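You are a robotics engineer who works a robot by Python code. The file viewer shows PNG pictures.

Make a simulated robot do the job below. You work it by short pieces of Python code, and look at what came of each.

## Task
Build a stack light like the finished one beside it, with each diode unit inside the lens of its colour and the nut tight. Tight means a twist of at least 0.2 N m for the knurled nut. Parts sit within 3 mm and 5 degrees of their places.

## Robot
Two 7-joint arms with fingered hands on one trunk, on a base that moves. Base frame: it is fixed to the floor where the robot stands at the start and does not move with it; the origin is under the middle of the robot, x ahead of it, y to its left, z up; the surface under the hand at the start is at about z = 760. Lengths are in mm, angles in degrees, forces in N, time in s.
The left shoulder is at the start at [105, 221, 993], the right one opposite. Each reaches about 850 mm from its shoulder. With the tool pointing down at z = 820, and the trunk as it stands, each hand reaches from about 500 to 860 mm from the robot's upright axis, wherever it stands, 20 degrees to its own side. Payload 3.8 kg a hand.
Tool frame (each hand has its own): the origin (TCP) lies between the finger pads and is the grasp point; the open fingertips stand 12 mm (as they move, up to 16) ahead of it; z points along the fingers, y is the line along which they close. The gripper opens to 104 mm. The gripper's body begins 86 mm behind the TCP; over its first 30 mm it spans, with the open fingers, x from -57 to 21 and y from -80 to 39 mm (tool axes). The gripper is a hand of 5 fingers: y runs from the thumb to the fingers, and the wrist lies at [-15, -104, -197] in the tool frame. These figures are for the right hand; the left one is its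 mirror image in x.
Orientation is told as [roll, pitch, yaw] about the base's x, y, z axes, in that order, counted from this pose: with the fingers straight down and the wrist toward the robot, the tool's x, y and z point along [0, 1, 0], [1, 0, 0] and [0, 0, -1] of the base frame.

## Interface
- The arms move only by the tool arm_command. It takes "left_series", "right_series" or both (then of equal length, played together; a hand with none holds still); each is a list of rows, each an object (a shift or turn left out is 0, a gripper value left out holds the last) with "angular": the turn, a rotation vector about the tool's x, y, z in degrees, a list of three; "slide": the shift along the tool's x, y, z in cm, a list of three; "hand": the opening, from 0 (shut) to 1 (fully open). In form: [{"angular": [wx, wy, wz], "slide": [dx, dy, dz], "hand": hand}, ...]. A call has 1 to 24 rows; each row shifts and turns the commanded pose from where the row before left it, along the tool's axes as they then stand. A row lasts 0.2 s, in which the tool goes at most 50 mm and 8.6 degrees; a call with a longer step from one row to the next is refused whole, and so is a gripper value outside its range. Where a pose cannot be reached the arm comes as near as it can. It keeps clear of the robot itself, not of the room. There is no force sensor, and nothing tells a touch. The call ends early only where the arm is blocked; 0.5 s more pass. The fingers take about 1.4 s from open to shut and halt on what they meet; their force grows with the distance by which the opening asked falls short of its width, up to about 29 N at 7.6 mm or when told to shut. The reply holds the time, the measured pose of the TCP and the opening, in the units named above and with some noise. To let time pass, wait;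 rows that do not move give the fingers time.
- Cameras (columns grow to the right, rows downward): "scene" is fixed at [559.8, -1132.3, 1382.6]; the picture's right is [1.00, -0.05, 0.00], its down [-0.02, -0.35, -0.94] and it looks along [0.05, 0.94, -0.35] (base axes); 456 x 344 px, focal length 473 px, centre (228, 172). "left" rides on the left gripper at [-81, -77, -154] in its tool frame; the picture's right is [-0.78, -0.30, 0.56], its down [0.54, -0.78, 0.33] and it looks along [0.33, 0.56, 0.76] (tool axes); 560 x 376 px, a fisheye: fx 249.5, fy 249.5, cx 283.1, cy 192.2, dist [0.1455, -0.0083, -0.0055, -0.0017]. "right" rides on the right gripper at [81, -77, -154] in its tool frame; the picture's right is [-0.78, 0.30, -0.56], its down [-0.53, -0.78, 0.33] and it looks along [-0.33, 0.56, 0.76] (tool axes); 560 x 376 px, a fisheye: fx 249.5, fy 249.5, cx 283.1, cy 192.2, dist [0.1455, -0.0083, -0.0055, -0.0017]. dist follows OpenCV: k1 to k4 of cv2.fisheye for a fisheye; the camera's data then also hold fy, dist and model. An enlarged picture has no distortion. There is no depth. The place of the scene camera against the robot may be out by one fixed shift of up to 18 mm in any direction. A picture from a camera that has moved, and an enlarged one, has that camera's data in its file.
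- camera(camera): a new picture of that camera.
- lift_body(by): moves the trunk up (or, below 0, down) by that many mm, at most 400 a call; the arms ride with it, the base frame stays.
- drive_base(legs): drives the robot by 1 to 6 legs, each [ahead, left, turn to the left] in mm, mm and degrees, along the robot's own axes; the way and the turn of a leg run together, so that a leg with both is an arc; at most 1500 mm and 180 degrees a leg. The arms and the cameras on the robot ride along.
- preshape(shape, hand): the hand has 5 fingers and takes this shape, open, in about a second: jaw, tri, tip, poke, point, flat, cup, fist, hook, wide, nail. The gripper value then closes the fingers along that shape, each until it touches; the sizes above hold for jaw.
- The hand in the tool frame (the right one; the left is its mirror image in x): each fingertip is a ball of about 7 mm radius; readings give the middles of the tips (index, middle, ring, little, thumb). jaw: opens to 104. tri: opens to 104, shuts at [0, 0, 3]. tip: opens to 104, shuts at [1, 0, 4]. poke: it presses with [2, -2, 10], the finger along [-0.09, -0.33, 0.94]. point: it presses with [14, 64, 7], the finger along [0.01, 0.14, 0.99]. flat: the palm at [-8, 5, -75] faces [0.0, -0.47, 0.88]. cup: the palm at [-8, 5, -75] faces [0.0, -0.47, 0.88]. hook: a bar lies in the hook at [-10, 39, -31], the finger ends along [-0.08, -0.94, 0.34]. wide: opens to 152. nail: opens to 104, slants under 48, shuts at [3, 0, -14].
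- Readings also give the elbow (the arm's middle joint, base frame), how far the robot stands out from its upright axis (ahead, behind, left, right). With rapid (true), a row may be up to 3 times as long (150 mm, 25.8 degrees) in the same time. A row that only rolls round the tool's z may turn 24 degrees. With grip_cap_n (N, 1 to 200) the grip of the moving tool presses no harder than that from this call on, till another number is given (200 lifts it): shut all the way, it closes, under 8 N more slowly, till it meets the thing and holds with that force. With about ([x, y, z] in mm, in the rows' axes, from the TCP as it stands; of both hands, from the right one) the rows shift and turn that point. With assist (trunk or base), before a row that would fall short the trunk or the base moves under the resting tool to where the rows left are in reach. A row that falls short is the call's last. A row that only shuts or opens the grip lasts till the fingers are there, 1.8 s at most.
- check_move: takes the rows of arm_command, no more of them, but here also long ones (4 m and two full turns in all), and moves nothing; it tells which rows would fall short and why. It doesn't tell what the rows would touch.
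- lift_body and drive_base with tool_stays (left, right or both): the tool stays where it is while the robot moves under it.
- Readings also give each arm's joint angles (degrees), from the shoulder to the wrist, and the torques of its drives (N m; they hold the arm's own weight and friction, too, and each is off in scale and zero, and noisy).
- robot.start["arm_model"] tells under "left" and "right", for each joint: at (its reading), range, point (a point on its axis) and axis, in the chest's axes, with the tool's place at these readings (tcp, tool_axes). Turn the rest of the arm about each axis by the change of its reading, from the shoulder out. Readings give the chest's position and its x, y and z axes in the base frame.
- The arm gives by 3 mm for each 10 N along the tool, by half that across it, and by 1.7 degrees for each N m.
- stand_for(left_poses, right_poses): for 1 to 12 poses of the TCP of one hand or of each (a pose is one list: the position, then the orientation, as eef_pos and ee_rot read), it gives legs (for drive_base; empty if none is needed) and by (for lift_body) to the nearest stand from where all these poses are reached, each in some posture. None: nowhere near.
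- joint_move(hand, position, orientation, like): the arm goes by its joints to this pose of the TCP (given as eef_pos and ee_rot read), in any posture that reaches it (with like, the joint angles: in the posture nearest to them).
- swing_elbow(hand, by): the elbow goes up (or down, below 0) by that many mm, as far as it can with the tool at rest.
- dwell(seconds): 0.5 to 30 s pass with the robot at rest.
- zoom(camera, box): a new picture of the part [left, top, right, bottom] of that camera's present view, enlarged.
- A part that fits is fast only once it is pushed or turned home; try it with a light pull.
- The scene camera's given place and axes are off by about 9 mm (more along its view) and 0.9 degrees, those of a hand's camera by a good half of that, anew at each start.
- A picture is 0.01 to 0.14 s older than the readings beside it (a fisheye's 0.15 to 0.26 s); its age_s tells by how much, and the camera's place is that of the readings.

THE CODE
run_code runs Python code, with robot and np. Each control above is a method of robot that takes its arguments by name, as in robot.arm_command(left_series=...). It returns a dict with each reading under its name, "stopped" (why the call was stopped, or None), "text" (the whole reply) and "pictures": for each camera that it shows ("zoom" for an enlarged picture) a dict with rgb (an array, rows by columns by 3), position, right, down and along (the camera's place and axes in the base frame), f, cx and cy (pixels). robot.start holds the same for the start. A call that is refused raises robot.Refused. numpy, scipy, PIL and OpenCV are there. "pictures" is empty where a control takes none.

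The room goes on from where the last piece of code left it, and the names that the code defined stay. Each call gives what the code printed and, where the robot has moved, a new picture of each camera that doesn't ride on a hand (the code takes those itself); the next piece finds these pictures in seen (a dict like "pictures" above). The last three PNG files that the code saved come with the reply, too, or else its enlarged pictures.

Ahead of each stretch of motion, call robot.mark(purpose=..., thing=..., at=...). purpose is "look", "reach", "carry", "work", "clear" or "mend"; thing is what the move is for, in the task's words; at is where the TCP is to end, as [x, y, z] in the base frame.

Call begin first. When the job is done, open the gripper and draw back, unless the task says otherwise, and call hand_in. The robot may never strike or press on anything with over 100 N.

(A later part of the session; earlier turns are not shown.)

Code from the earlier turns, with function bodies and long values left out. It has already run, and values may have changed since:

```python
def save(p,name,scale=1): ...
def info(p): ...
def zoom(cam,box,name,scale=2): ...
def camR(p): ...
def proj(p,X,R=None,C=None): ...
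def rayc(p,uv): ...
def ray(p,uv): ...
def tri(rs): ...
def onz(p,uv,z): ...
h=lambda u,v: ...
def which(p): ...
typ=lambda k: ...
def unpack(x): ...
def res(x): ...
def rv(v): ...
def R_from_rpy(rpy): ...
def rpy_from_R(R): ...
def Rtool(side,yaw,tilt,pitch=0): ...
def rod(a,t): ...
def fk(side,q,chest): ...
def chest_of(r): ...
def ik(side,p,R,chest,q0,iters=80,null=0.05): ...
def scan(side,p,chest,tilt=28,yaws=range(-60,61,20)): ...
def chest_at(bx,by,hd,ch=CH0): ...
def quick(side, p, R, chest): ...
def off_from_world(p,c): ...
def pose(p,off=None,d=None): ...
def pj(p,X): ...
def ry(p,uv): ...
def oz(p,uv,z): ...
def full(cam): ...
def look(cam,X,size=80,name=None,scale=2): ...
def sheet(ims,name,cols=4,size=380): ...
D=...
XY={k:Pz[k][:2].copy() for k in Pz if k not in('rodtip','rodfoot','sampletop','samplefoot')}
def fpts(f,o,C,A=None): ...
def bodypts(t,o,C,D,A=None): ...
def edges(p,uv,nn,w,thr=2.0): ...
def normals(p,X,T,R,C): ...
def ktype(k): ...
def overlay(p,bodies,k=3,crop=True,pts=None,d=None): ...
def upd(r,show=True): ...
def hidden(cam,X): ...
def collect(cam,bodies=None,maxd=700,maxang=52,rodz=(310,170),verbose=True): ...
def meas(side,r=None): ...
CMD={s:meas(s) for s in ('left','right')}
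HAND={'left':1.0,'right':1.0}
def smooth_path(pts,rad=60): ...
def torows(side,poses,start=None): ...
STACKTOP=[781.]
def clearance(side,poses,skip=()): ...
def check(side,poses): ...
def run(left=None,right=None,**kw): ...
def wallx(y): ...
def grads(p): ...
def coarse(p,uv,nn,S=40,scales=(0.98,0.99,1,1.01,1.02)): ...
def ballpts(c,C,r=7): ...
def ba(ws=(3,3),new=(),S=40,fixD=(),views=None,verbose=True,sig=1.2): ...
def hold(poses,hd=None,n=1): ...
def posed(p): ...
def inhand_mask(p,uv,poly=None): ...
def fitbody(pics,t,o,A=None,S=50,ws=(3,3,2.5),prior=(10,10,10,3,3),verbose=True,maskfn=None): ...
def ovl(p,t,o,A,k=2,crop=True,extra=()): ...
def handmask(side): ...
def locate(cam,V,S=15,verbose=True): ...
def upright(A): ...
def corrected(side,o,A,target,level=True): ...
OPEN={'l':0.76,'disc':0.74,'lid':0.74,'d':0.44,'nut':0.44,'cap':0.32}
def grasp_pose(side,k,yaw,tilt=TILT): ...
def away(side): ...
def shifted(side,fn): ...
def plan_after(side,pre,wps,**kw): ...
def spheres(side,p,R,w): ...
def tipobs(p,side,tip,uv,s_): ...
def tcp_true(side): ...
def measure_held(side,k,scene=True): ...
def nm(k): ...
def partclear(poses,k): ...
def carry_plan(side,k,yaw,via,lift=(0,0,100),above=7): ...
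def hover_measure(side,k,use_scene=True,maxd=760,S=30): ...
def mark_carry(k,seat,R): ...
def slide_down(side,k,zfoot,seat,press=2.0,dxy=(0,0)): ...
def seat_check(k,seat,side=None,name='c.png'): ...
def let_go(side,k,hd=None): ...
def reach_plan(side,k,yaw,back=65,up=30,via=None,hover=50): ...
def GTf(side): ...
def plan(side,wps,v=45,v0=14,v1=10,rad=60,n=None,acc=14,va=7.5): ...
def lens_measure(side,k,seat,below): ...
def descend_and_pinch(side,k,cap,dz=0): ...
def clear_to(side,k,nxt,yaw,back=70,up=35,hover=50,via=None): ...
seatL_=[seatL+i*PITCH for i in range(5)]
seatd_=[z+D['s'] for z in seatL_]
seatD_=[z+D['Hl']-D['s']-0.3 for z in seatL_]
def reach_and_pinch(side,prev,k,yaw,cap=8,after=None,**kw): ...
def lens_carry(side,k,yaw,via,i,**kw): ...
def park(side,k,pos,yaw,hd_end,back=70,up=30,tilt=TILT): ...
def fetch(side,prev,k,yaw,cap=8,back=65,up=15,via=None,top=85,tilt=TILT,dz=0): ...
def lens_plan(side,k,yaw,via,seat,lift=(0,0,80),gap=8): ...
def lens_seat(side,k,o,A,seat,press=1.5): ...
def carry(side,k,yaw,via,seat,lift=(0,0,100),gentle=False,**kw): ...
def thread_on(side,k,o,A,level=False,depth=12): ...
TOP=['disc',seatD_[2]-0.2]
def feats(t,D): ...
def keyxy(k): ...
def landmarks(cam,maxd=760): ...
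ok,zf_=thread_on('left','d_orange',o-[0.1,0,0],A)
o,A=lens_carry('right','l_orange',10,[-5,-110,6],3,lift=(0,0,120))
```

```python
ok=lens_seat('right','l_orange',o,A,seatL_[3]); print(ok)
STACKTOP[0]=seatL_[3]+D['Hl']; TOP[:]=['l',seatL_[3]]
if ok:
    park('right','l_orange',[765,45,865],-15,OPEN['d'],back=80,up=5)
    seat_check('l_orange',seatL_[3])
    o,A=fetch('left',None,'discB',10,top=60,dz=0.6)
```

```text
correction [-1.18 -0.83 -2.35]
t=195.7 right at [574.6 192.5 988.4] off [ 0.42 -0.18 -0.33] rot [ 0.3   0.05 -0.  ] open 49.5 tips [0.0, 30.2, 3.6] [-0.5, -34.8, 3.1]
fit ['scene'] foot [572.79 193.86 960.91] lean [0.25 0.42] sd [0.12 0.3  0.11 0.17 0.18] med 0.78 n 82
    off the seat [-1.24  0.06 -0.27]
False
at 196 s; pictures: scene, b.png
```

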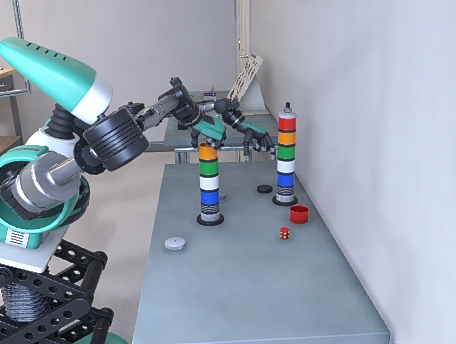

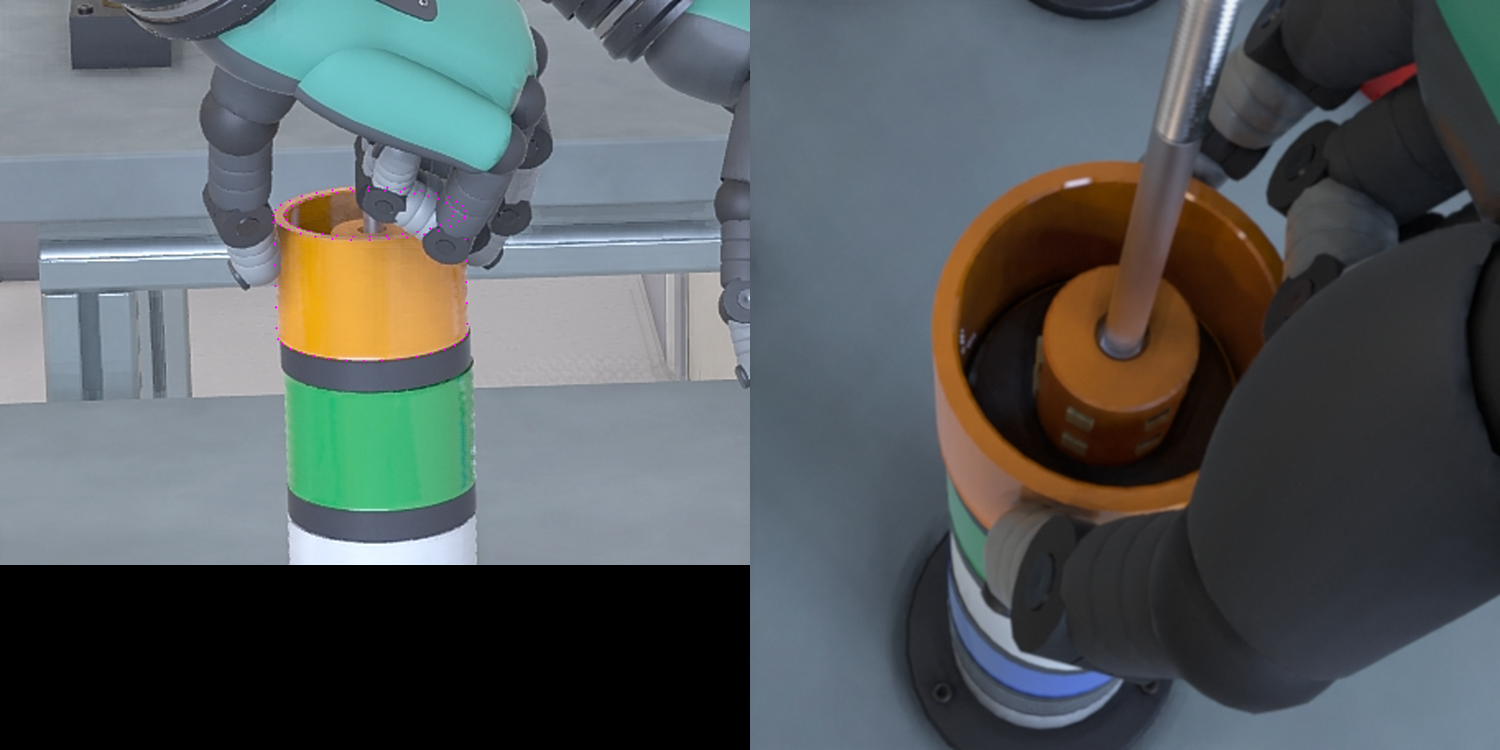

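```python
p,R=CMD['right']; run(right=[(p+[1.1,0,0.3],R,0.0)])
park('right','l_orange',[765,45,865],-15,OPEN['d'],back=80,up=5)
seat_check('l_orange',seatL_[3])
o,A=fetch('left',None,'discB',10,top=60,dz=0.6)
```

```text
t=196.4 right at [575.7 192.7 988.9] off [ 0.42  0.02 -0.13] rot [ 0.18  0.13 -0.  ] open 47.0 tips [-0.2, 28.8, 3.9] [0.0, -34.2, 3.0]
right 11 rows; joint margin 28 ; near: {'rod': (15, 0), 'stack': (7, 0)} q [ 119.   37.  -96.   92. -114.   55.  -91.]
t=200.2 right at [764.3  46.  863.6] off [-0.7  1.  -1.4] rot [ 0.19 -0.05  0.2 ] open 46.5 tips [-0.2, 29.4, 3.8] [-0.7, -30.6, 3.4]
fit ['scene'] foot [574.07 193.82 961.16] lean [ 0.03 -0.01] sd [0.13 0.3  0.11 0.14 0.16] med 0.72 n 77
    off the seat [ 0.04  0.03 -0.02]
left 7 rows; joint margin 60 ; near: {'discB': (6, 6)} q [ 97.  64. -80.  82.  89. -42.  35.]
every row is in reach
t=203.2 left at [769.4 411.8 771.6] off [-0.04 -0.07 -1.53] rot [-0.3  -0.05  0.2 ] open 60.7 tips [0.2, 35.9, 3.1] [-0.4, -36.9, 3.1]
fit ['left'] foot [769.81 407.31 759.21] lean [0.67 0.28] sd [0.17 0.09 0.26 0.38 0.35] med 0.35 n 58
grip point in the tool [-1.33 -1.57  4.35] moved by [ 1.46 -2.15]
at 203 s; pictures: scene, c.png, a.png
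```

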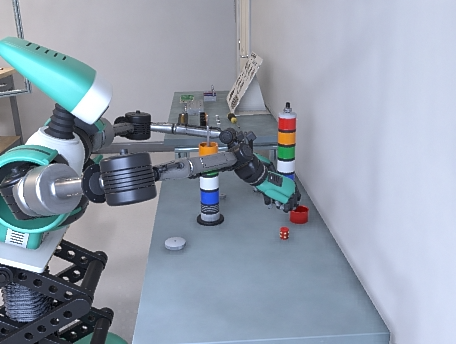

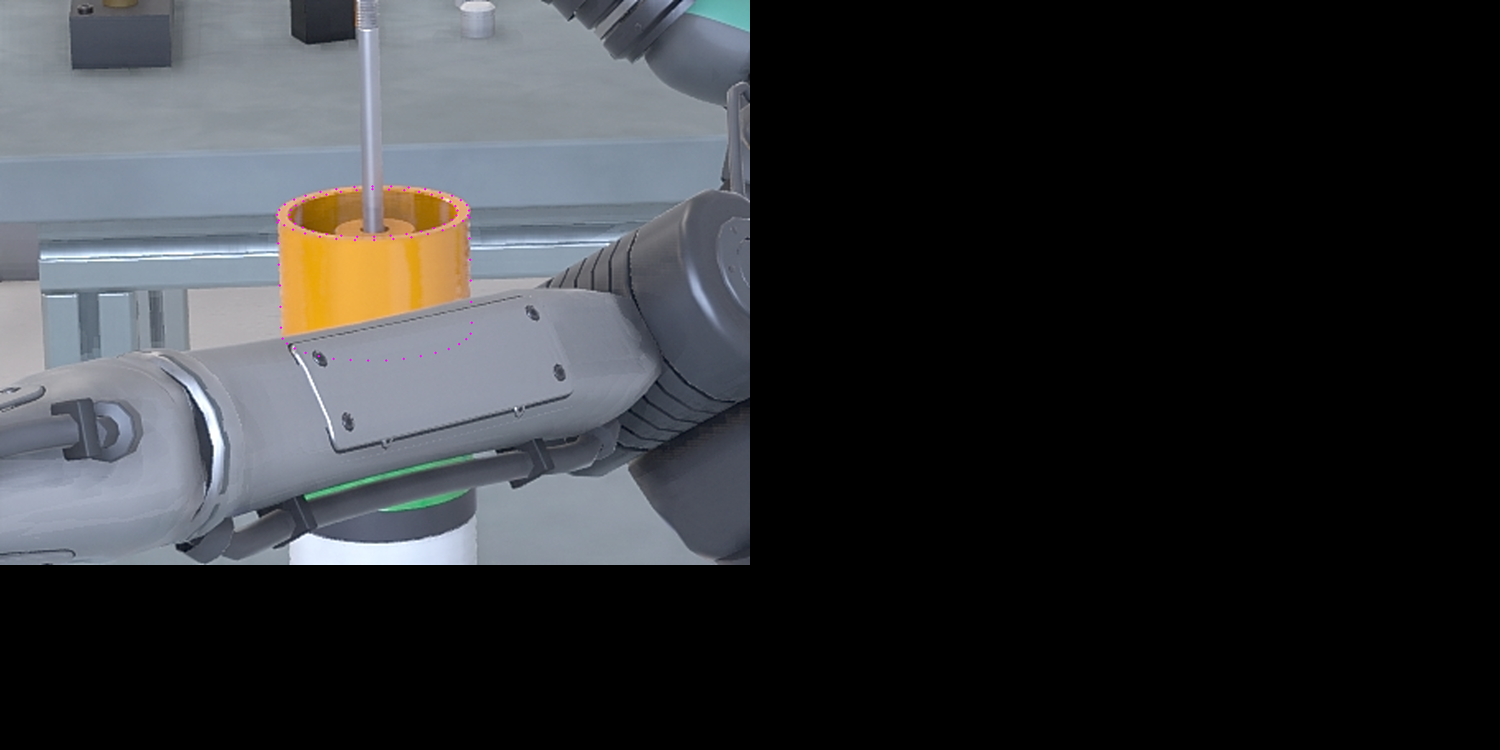

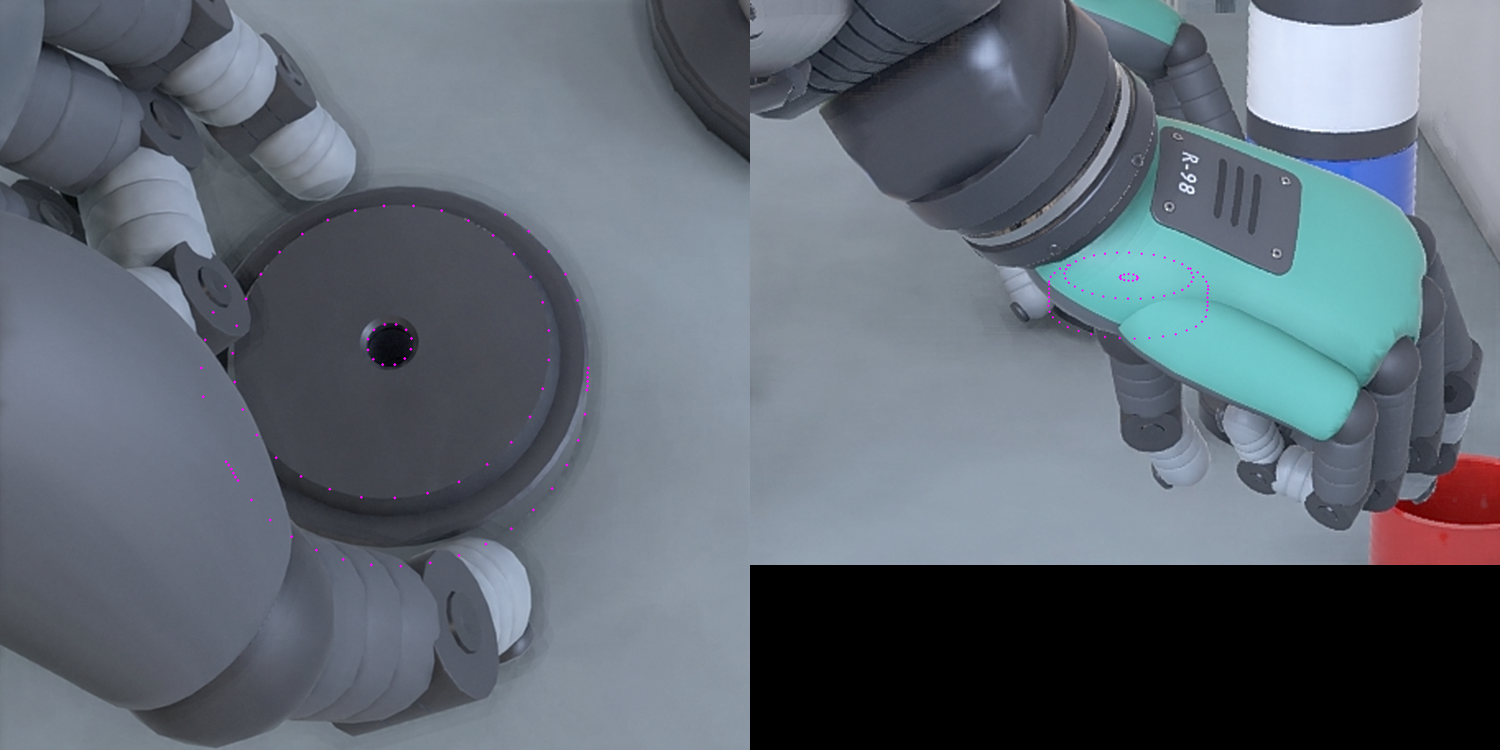

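```python
p,R=CMD['left']; robot.mark(purpose='reach',thing='spacer disc',at=(p+[0,0,2]).round(1).tolist())
run(left=[(p+[0,0,1.8],R,0.0)]*3)
o,A=measure_held('left','discB')
```

```text
t=204.5 left at [769.1 412.6 774.4] off [-0.34  0.73 -0.53] rot [-0.3  -0.05  0.2 ] open 50.1 tips [0.5, 31.1, 4.1] [-0.3, -32.4, 3.1]
fit ['left'] foot [770.57 409.9  759.54] lean [ 0.13 -0.34] sd [0.19 0.08 0.27 0.38 0.35] med 0.35 n 56
grip point in the tool [-0.87  0.2   4.18] moved by [2.22 0.44]
at 205 s; pictures: scene, a.png
```

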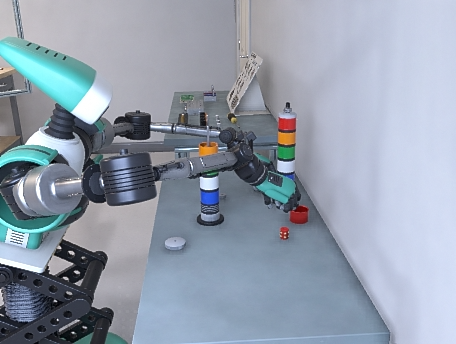

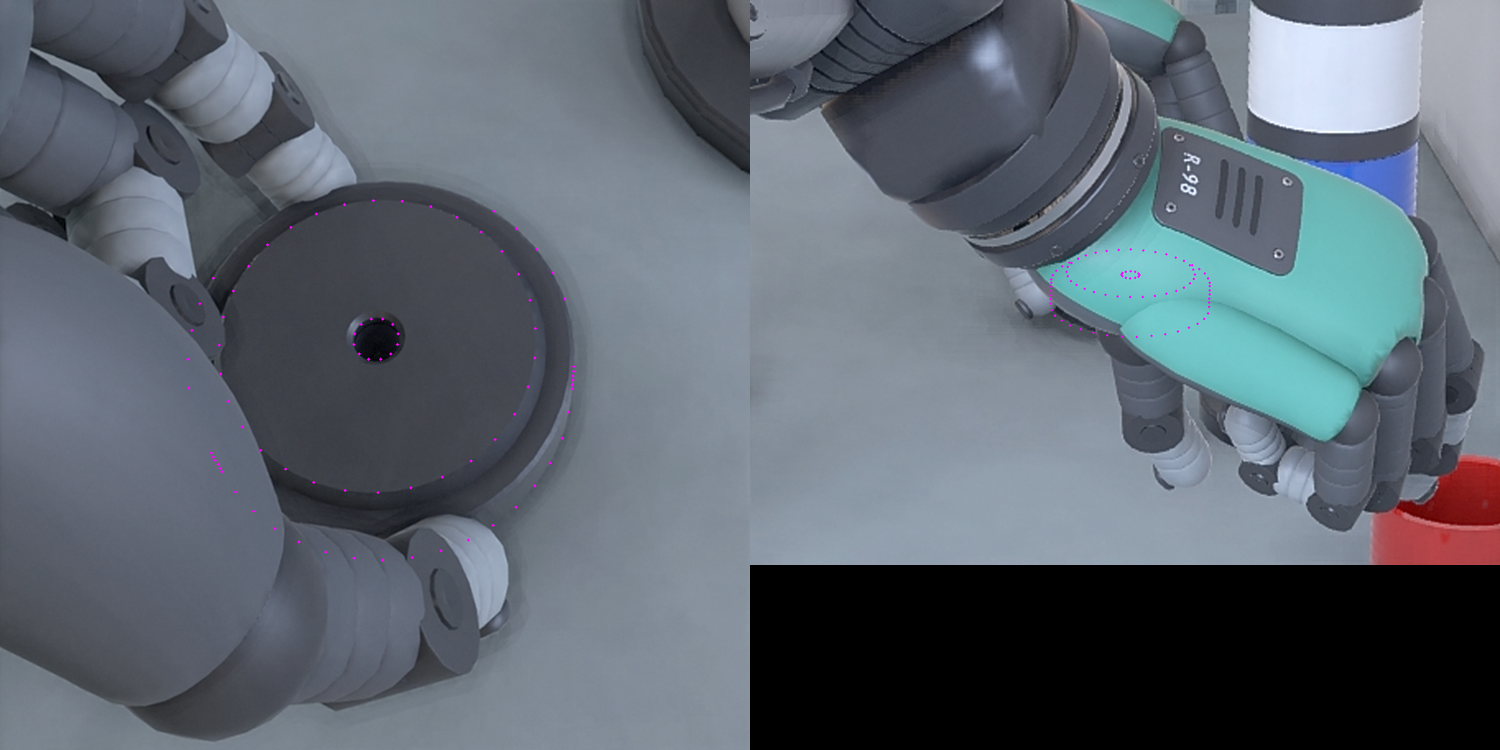

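```python
o,A,pa,pb=carry('left','discB',-10,[65,90,28],seatD_[3],lift=(-10,0,110))
```

```text
left 16 rows; joint margin 30 ; near: {'table': (19, 0), 'rod': (14, 15)} q [127.  54. -61. 107. 101. -84.  60.]
part near {'rod': 7.0}
t=208.0 left at [ 573.6  195.7 1101.5] off [-0.7  -0.77 -0.86] rot [0.02 0.1  0.2 ] open 49.7 tips [0.5, 31.1, 4.1] [-0.4, -33.2, 2.7]
locate left ['d_red', 'lid', 'nut'] [-0.4   1.45  0.92  0.07 -0.03  0.05] sd [0.37 0.41 0.2 ] med 0.42
fit ['left'] foot [ 574.08  192.75 1089.87] lean [ 0.66 -0.57] sd [0.19 0.12 0.32 0.39 0.35] med 0.32 n 57
fit ['left', 'scene'] foot [ 574.3   192.65 1089.46] lean [ 0.14 -0.52] sd [0.06 0.05 0.05 0.15 0.17] med 0.58 n 128
    off the rod: hand camera [ 0.05 -1.04  7.59] both [ 0.26 -1.14  7.18]
at 208 s; pictures: scene, a.png
```

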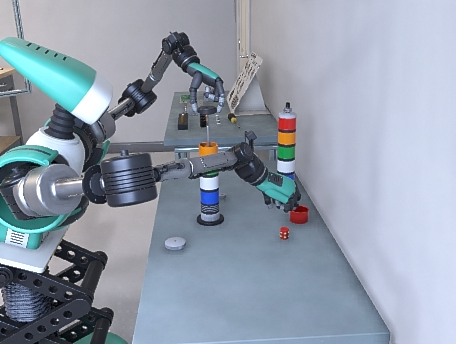

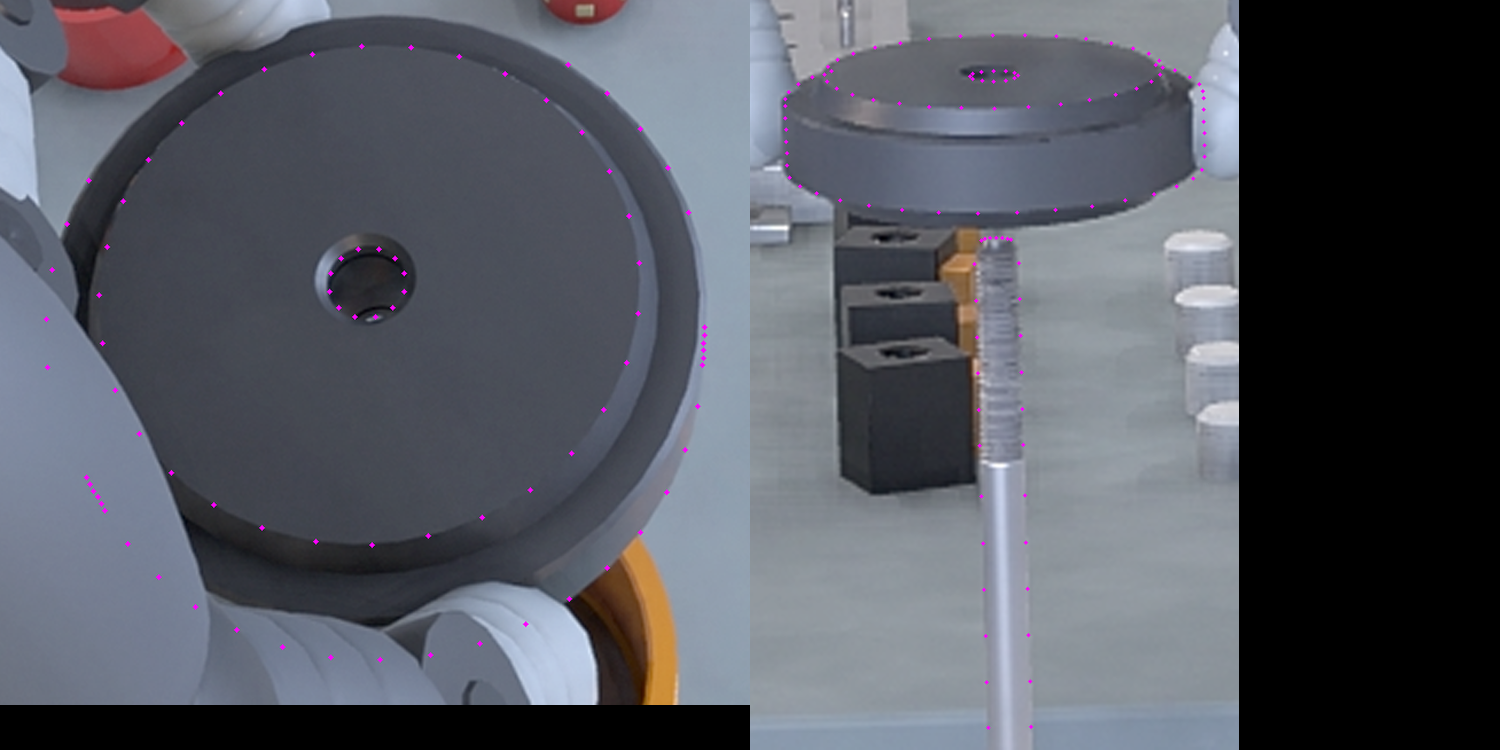

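```python
o_=np.r_[XY['rod']+[-0.2,-1.0],o[2]]
ok,zf_=thread_on('left','discB',o_,A,depth=9); print(ok)
if ok: o,A=slide_down('left','discB',zf_,seatD_[3],dxy=(-0.2,0),press=1.8)
```

```text
correction [ 0.2   1.   -4.18]
t=209.5 left at [ 574.9  197.2 1085.1] off [ 0.4  -0.27 -1.08] rot [0.02 0.1  0.2 ] open 49.9 tips [0.5, 31.1, 4.1] [-1.0, -34.0, 3.7]
fit ['scene'] foot [ 574.5   193.95 1073.89] lean [0.25 0.36] sd [0.08 0.5  0.12 0.16 0.17] med 0.51 n 81
    on the rod [ 0.47  0.15 -8.38]
True
left 7 rows; joint margin 23 ; near: {'rod': (8, 0), 'stack': (-3, 6)} q [119.  64. -68. 121.  96. -71.  61.]
t=211.2 left at [ 574.1  197.5 1006.2] off [-0.2   0.03  1.21] rot [-0.   0.   0.1] open 49.9 tips [-1.1, 31.7, 4.2] [-0.8, -33.2, 2.7]
fit ['scene'] foot [574.34 193.83 994.07] lean [-0.05  0.09] sd [0.08 0.3  0.1  0.16 0.18] med 0.42 n 79
    off the seat [0.31 0.03 0.18]
at 211 s; pictures: scene, b.png, c.png
```

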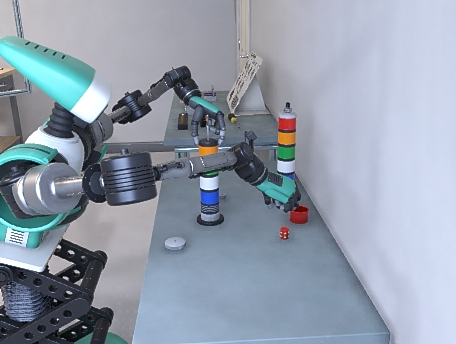

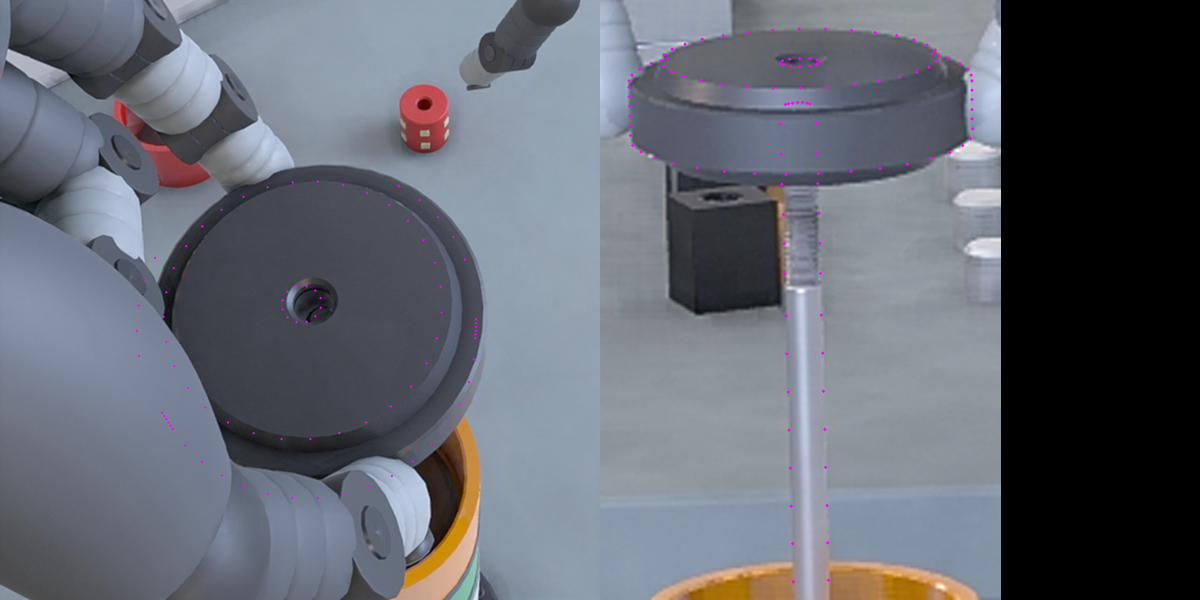

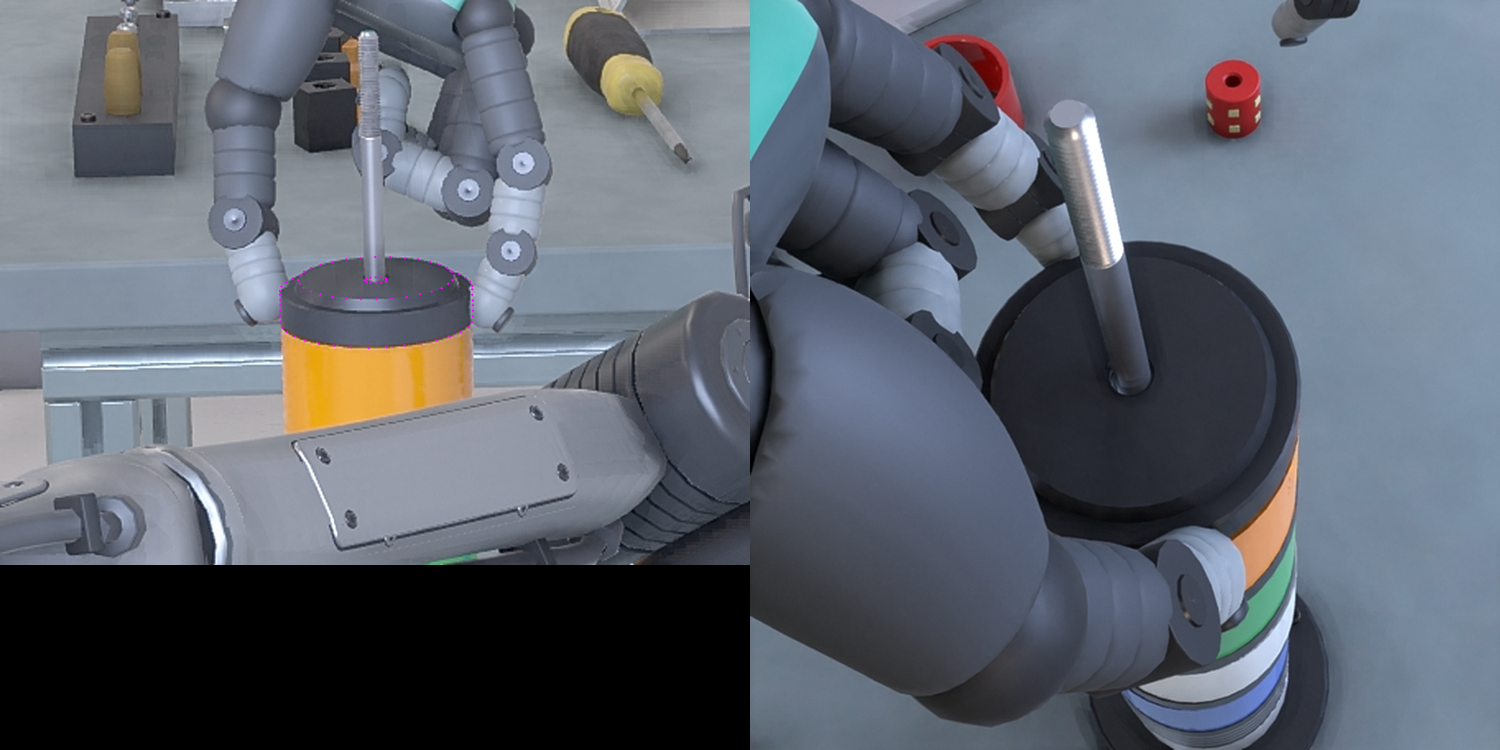

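```python
STACKTOP[0]=seatD_[3]+16; TOP[:]=['disc',seatD_[3]+0.1]
park('left','discB',[615,385,870],-10,OPEN['nut'],back=85,up=5,tilt=0)
seat_check('discB',seatD_[3])
o,A=fetch('right',None,'d_red',-15,top=55)
```

```text
left 10 rows; joint margin 24 ; near: {'rod': (17, 0), 'stack': (7, 0)} q [106.  81. -74. 120.  77. -69.  32.]
t=214.7 left at [614.1 384.3 868.3] off [-0.9 -0.7 -1.7] rot [-0.   0.   0.1] open 43.9 tips [0.0, 28.1, 3.7] [-0.1, -31.4, 3.3]
fit ['scene'] foot [574.67 193.78 994.19] lean [-0.21 -0.04] sd [0.07 0.3  0.1  0.17 0.18] med 0.42 n 80
    off the seat [ 0.63 -0.02  0.31]
right 6 rows; joint margin 38 ; near: {'d_red': (8, 5)} q [ 115.   33. -105.   88. -122.   46.  -83.]
every row is in reach
t=218.7 right at [775.2  59.7 778.6] off [-0.56  1.12 -3.13] rot [0.05 0.19 0.2 ] open 20.8 tips [0.1, 17.2, 3.8] [0.0, -16.1, 2.4]
fit ['right'] foot [776.26  59.   759.69] lean [ 0.01 -0.06] sd [0.3  0.1  0.29 0.22 0.44] med 0.24 n 46
grip point in the tool [-0.9   0.68 -0.43] moved by [-0.07 -1.69]
at 219 s; pictures: scene, c.png, a.png
```

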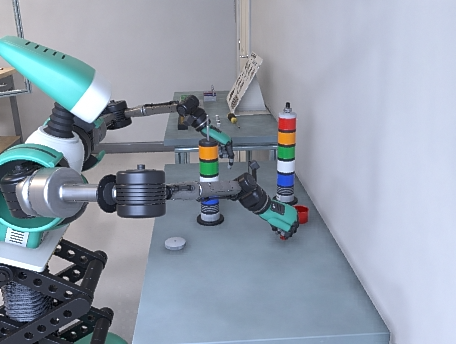

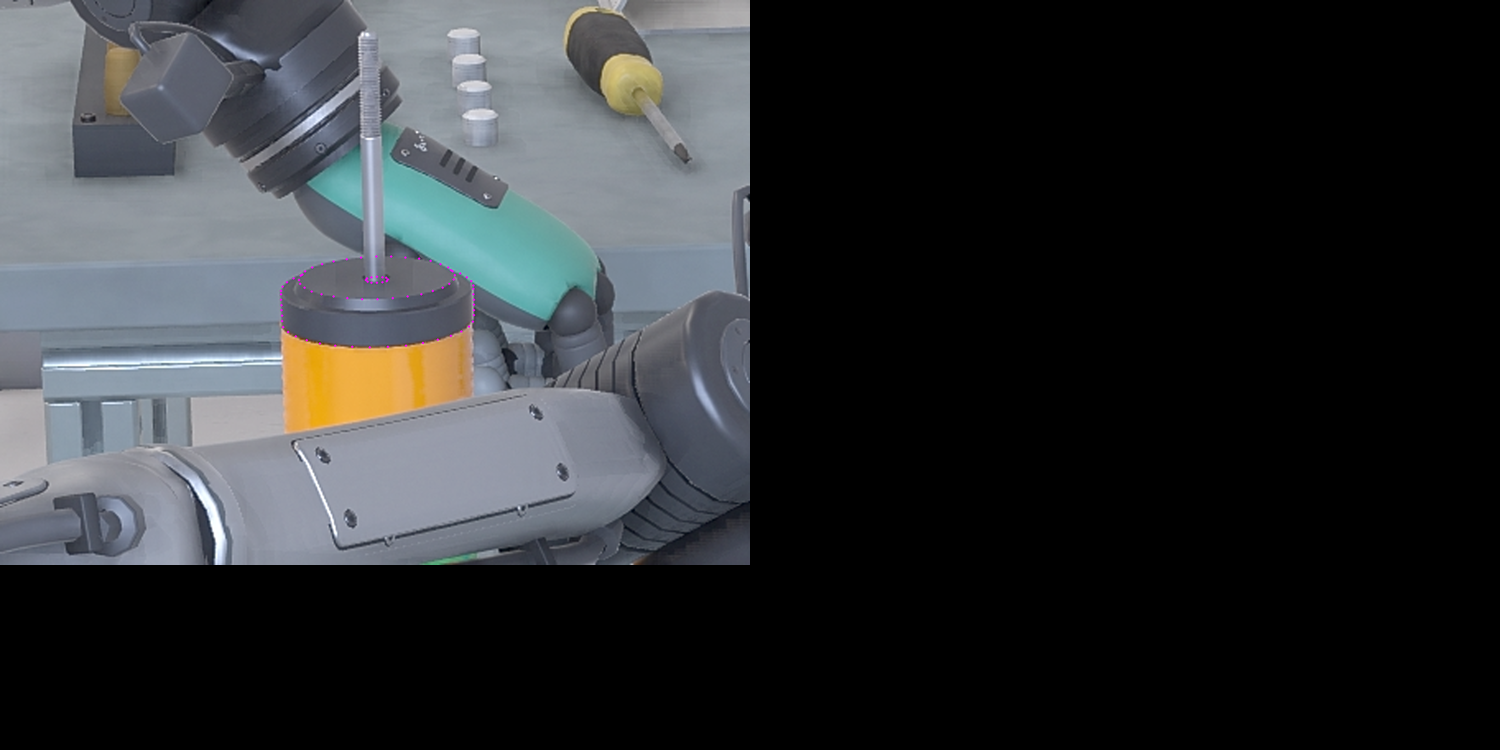

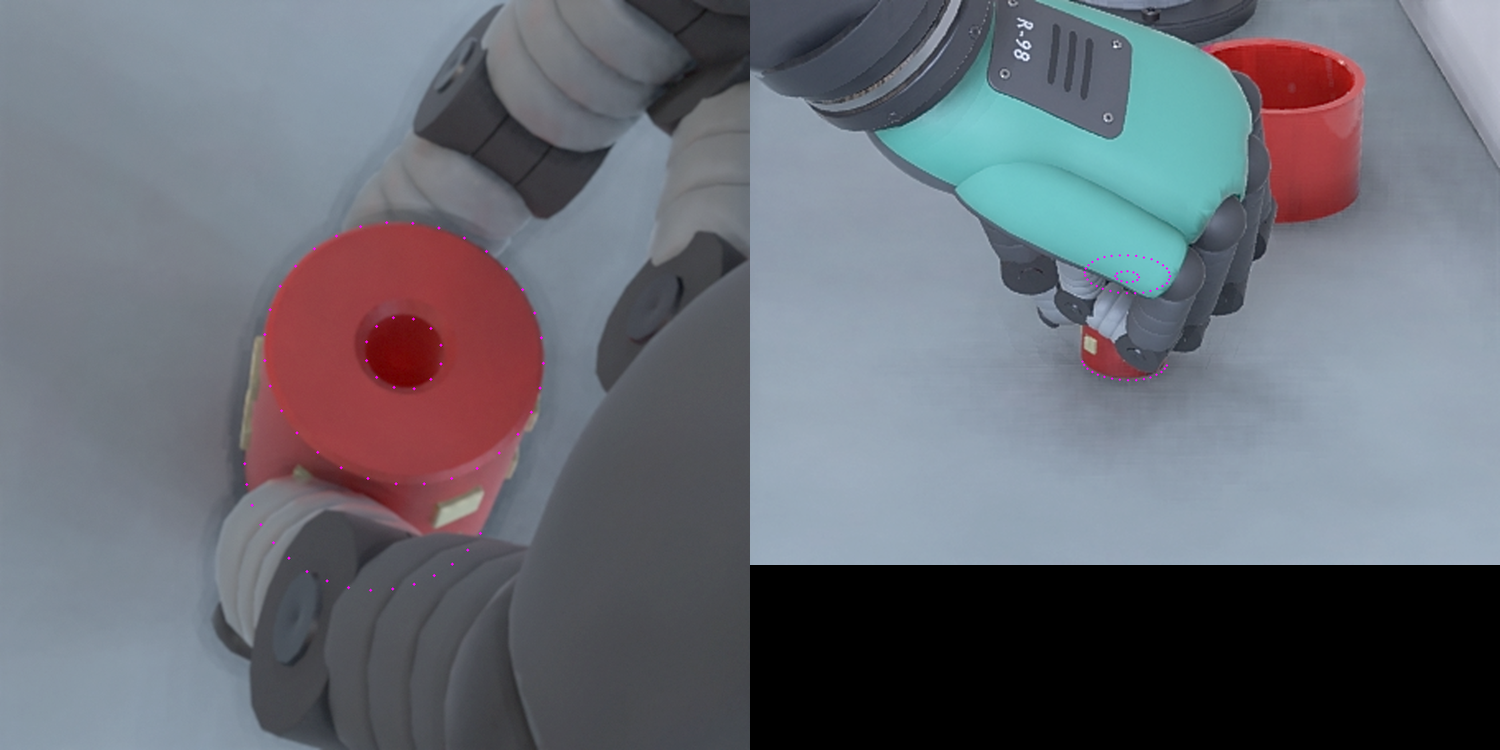

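```python
o,A,pa,pb=carry('right','d_red',10,[85,-70,28],seatd_[4],lift=(0,0,120))
```

```text
right 16 rows; joint margin 31 ; near: {'table': (25, 0), 'rod': (18, 15)} q [ 138.   24.  -75.   95.  -86.   76. -102.]
part near {'rod': 7.0}
t=222.2 right at [ 571.5  195.6 1108.3] off [-1.62  0.95 -0.02] rot [-0.06 -0.21 -0.  ] open 20.7 tips [0.1, 17.2, 3.8] [0.0, -16.1, 2.4]
locate right ['nut', 'sample', 'sample', 'top'] [-0.45 -2.   -0.8   0.03 -0.09  0.02] sd [0.15 0.15 0.17] med 0.46
fit ['right'] foot [ 572.28  193.84 1088.63] lean [-0.32  0.06] sd [0.43 0.24 0.46 0.45 0.58] med 0.32 n 40
fit ['right', 'scene'] foot [ 572.33  193.86 1088.57] lean [-0.37  0.02] sd [0.16 0.14 0.06 0.3  0.34] med 0.88 n 94
    off the rod: hand camera [-1.75  0.05  6.36] both [-1.7   0.07  6.29]
at 222 s; pictures: scene, a.png
```

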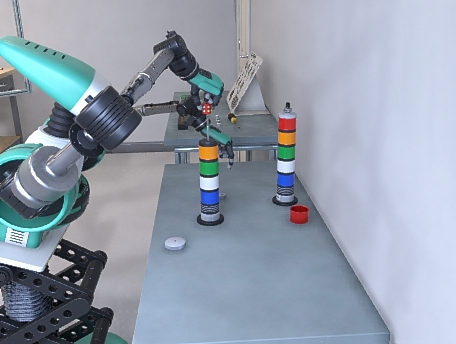

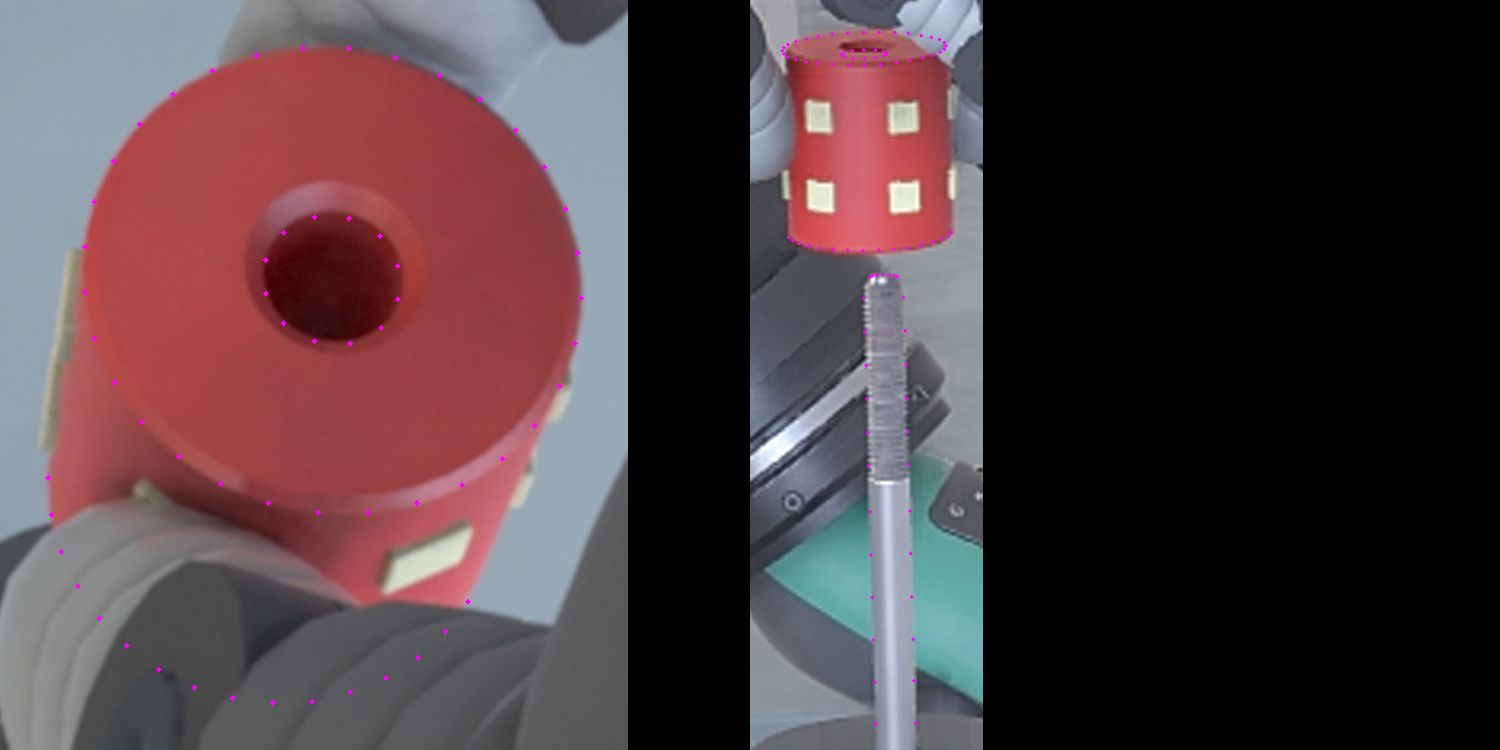

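```python
ok,zf_=thread_on('right','d_red',o-[0,0.1,0],A); print(ok)
if ok: o,A=slide_down('right','d_red',zf_,seatd_[4]+0.2,dxy=(0.0,0.3),press=1.5)
```

```text
correction [ 1.7   0.03 -3.29]
t=224.0 right at [ 573.2  194.9 1088.6] off [-1.62  0.22 -1.43] rot [-0.08 -0.12 -0.1 ] open 20.7 tips [-0.1, 15.3, 3.8] [0.2, -17.2, 3.3]
fit ['scene'] foot [ 574.41  193.73 1069.96] lean [0.88 0.97] sd [0.23 0.5  0.13 0.41 0.47] med 0.7 n 56
    on the rod [  0.38  -0.07 -12.31]
True
right 7 rows; joint margin 23 ; near: {'rod': (7, 0), 'stack': (8, 6)} q [136.  29. -85. 106. -91.  66. -96.]
t=225.7 right at [ 573.1  194.8 1030.5] off [-1.72 -0.18  1.85] rot [ 0.02 -0.1  -0.1 ] open 20.3 tips [0.4, 16.3, 3.3] [0.2, -17.2, 3.3]
fit ['scene'] foot [ 574.57  193.81 1010.27] lean [-0.7  -0.49] sd [0.22 0.3  0.12 0.47 0.46] med 0.49 n 50
    off the seat [ 0.54  0.01 -0.13]
at 226 s; pictures: scene, b.png, c.png
```

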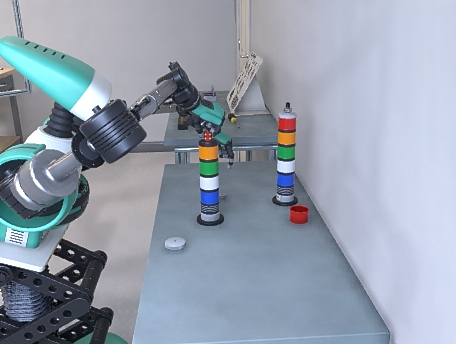

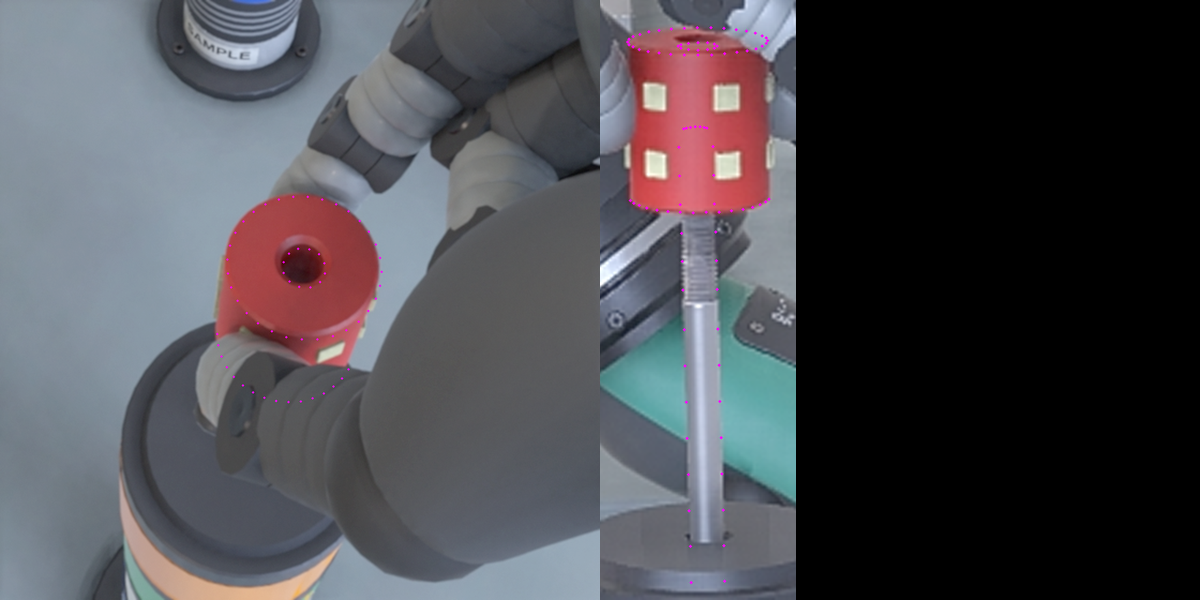

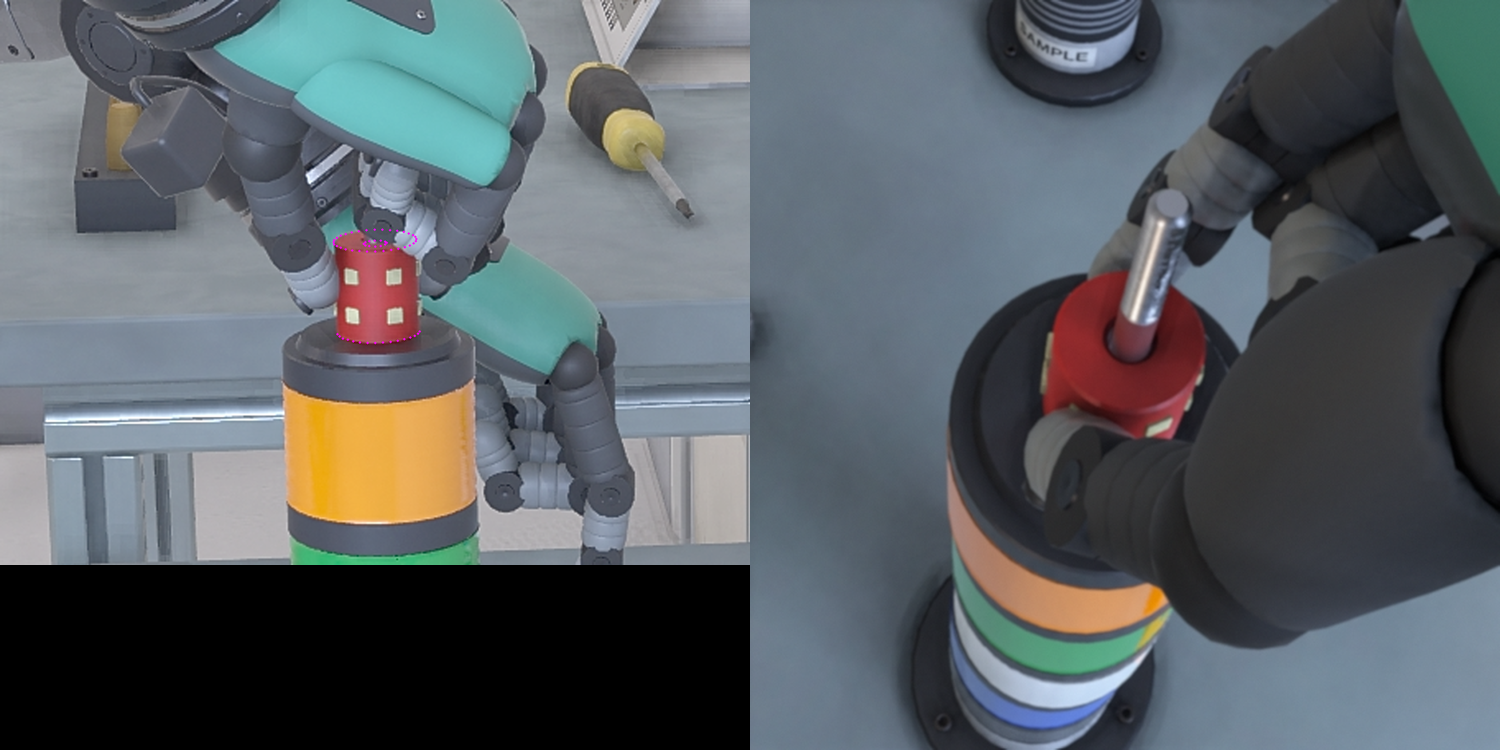

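```python
for yaw in (-15,-25):
    g,Rg=grasp_pose('right','l_red',yaw); p,R=CMD['right']; HAND['right']=OPEN['d']
    poses=plan('right',[(p+away('right')*70+[0,0,15],R,None),(np.array([750,110,980.]),None,None),(g+[0,0,85],Rg,OPEN['l']),(g+[0,0,30],None,None),(g,None,None,13)],rad=[70,70,70,.1],v1=5); HAND['right']=0.0
    w=clearance('right',poses); print({k:w[k] for k in ('rod','stack','sample','wall')}); w=clearance('right',poses[4:]);print({k:w[k] for k in ('rod','stack','sample','wall')}); check('right',poses)
```

```text
right 15 rows; joint margin 26 ; near: {'table': (18, 14), 'wall': (21, 10), 'rod': (19, 0), 'stack': (11, 0), 'l_red': (8, 14)} q [ 110.    5. -100.   53. -113.   45.  -95.]
{'rod': (19, 0), 'stack': (11, 0), 'sample': (88, 14), 'wall': (21, 10)}
right 11 rows; joint margin 28 ; near: {'table': (18, 10), 'wall': (21, 6), 'l_red': (8, 10)} q [ 111.    5. -102.   53. -111.   45.  -94.]
{'rod': (93, 0), 'stack': (68, 0), 'sample': (88, 10), 'wall': (21, 6)}
every row is in reach
right fingertips at the last pose, as now bent (base frame): [[854.0, 167.0, 785.0], [826.0, 136.0, 837.0], [820.0, 119.0, 835.0], [815.0, 106.0, 834.0], [822.0, 174.0, 786.0]]
right 15 rows; joint margin 26 ; near: {'table': (18, 14), 'wall': (25, 10), 'rod': (19, 0), 'stack': (11, 0), 'l_red': (8, 14)} q [ 111.    3. -103.   53. -118.   51.  -80.]
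{'rod': (19, 0), 'stack': (11, 0), 'sample': (74, 10), 'wall': (25, 10)}
right 11 rows; joint margin 26 ; near: {'table': (18, 10), 'wall': (25, 6), 'l_red': (8, 10)} q [ 113.    3. -105.   53. -117.   50.  -79.]
{'rod': (86, 5), 'stack': (65, 10), 'sample': (74, 6), 'wall': (25, 6)}
every row is in reach
right fingertips at the last pose, as now bent (base frame): [[854.0, 164.0, 785.0], [820.0, 139.0, 837.0], [811.0, 123.0, 835.0], [805.0, 112.0, 834.0], [823.0, 177.0, 786.0]]
at 226 s; pictures: scene
```

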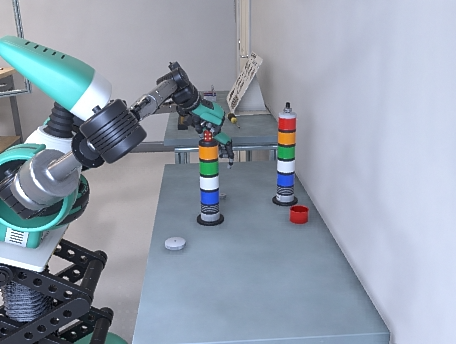

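```python
o,A=fetch('right','d_red','l_red',-20,back=70,via=[750,110,980],dz=1.5)
seat_check('d_red',seatd_[4]);
```

```text
right 15 rows; joint margin 26 ; near: {'wall': (23, 10), 'rod': (19, 0), 'stack': (11, 0), 'l_red': (8, 13)} q [ 111.    4. -101.   53. -116.   48.  -87.]
every row is in reach
t=227.5 right at [ 573.5  196.1 1027.8] off [-1.32  1.12 -0.85] rot [ 0.   0.  -0.1] open 45.0 tips [-0.3, 30.7, 3.6] [0.4, -30.6, 2.7]
t=233.3 right at [836.9 167.9 788.9] off [-1.93 -0.4  -1.33] rot [-0.09  0.03  0.1 ] open 49.8 tips [-0.3, 30.7, 4.0] [-0.4, -35.8, 3.0]
fit ['right'] foot [836.87 171.66 759.47] lean [-0.3   0.13] sd [0.24 0.12 0.24 0.23 0.3 ] med 0.44 n 58
grip point in the tool [ 0.01 -1.19  3.88] moved by [-2.71  1.31]
fit ['scene'] foot [ 574.53  193.8  1010.1 ] lean [-0.16  0.42] sd [0.22 0.3  0.11 0.41 0.51] med 0.65 n 57
    off the seat [ 0.5   0.01 -0.1 ]
at 233 s; pictures: scene, a.png, c.png
```

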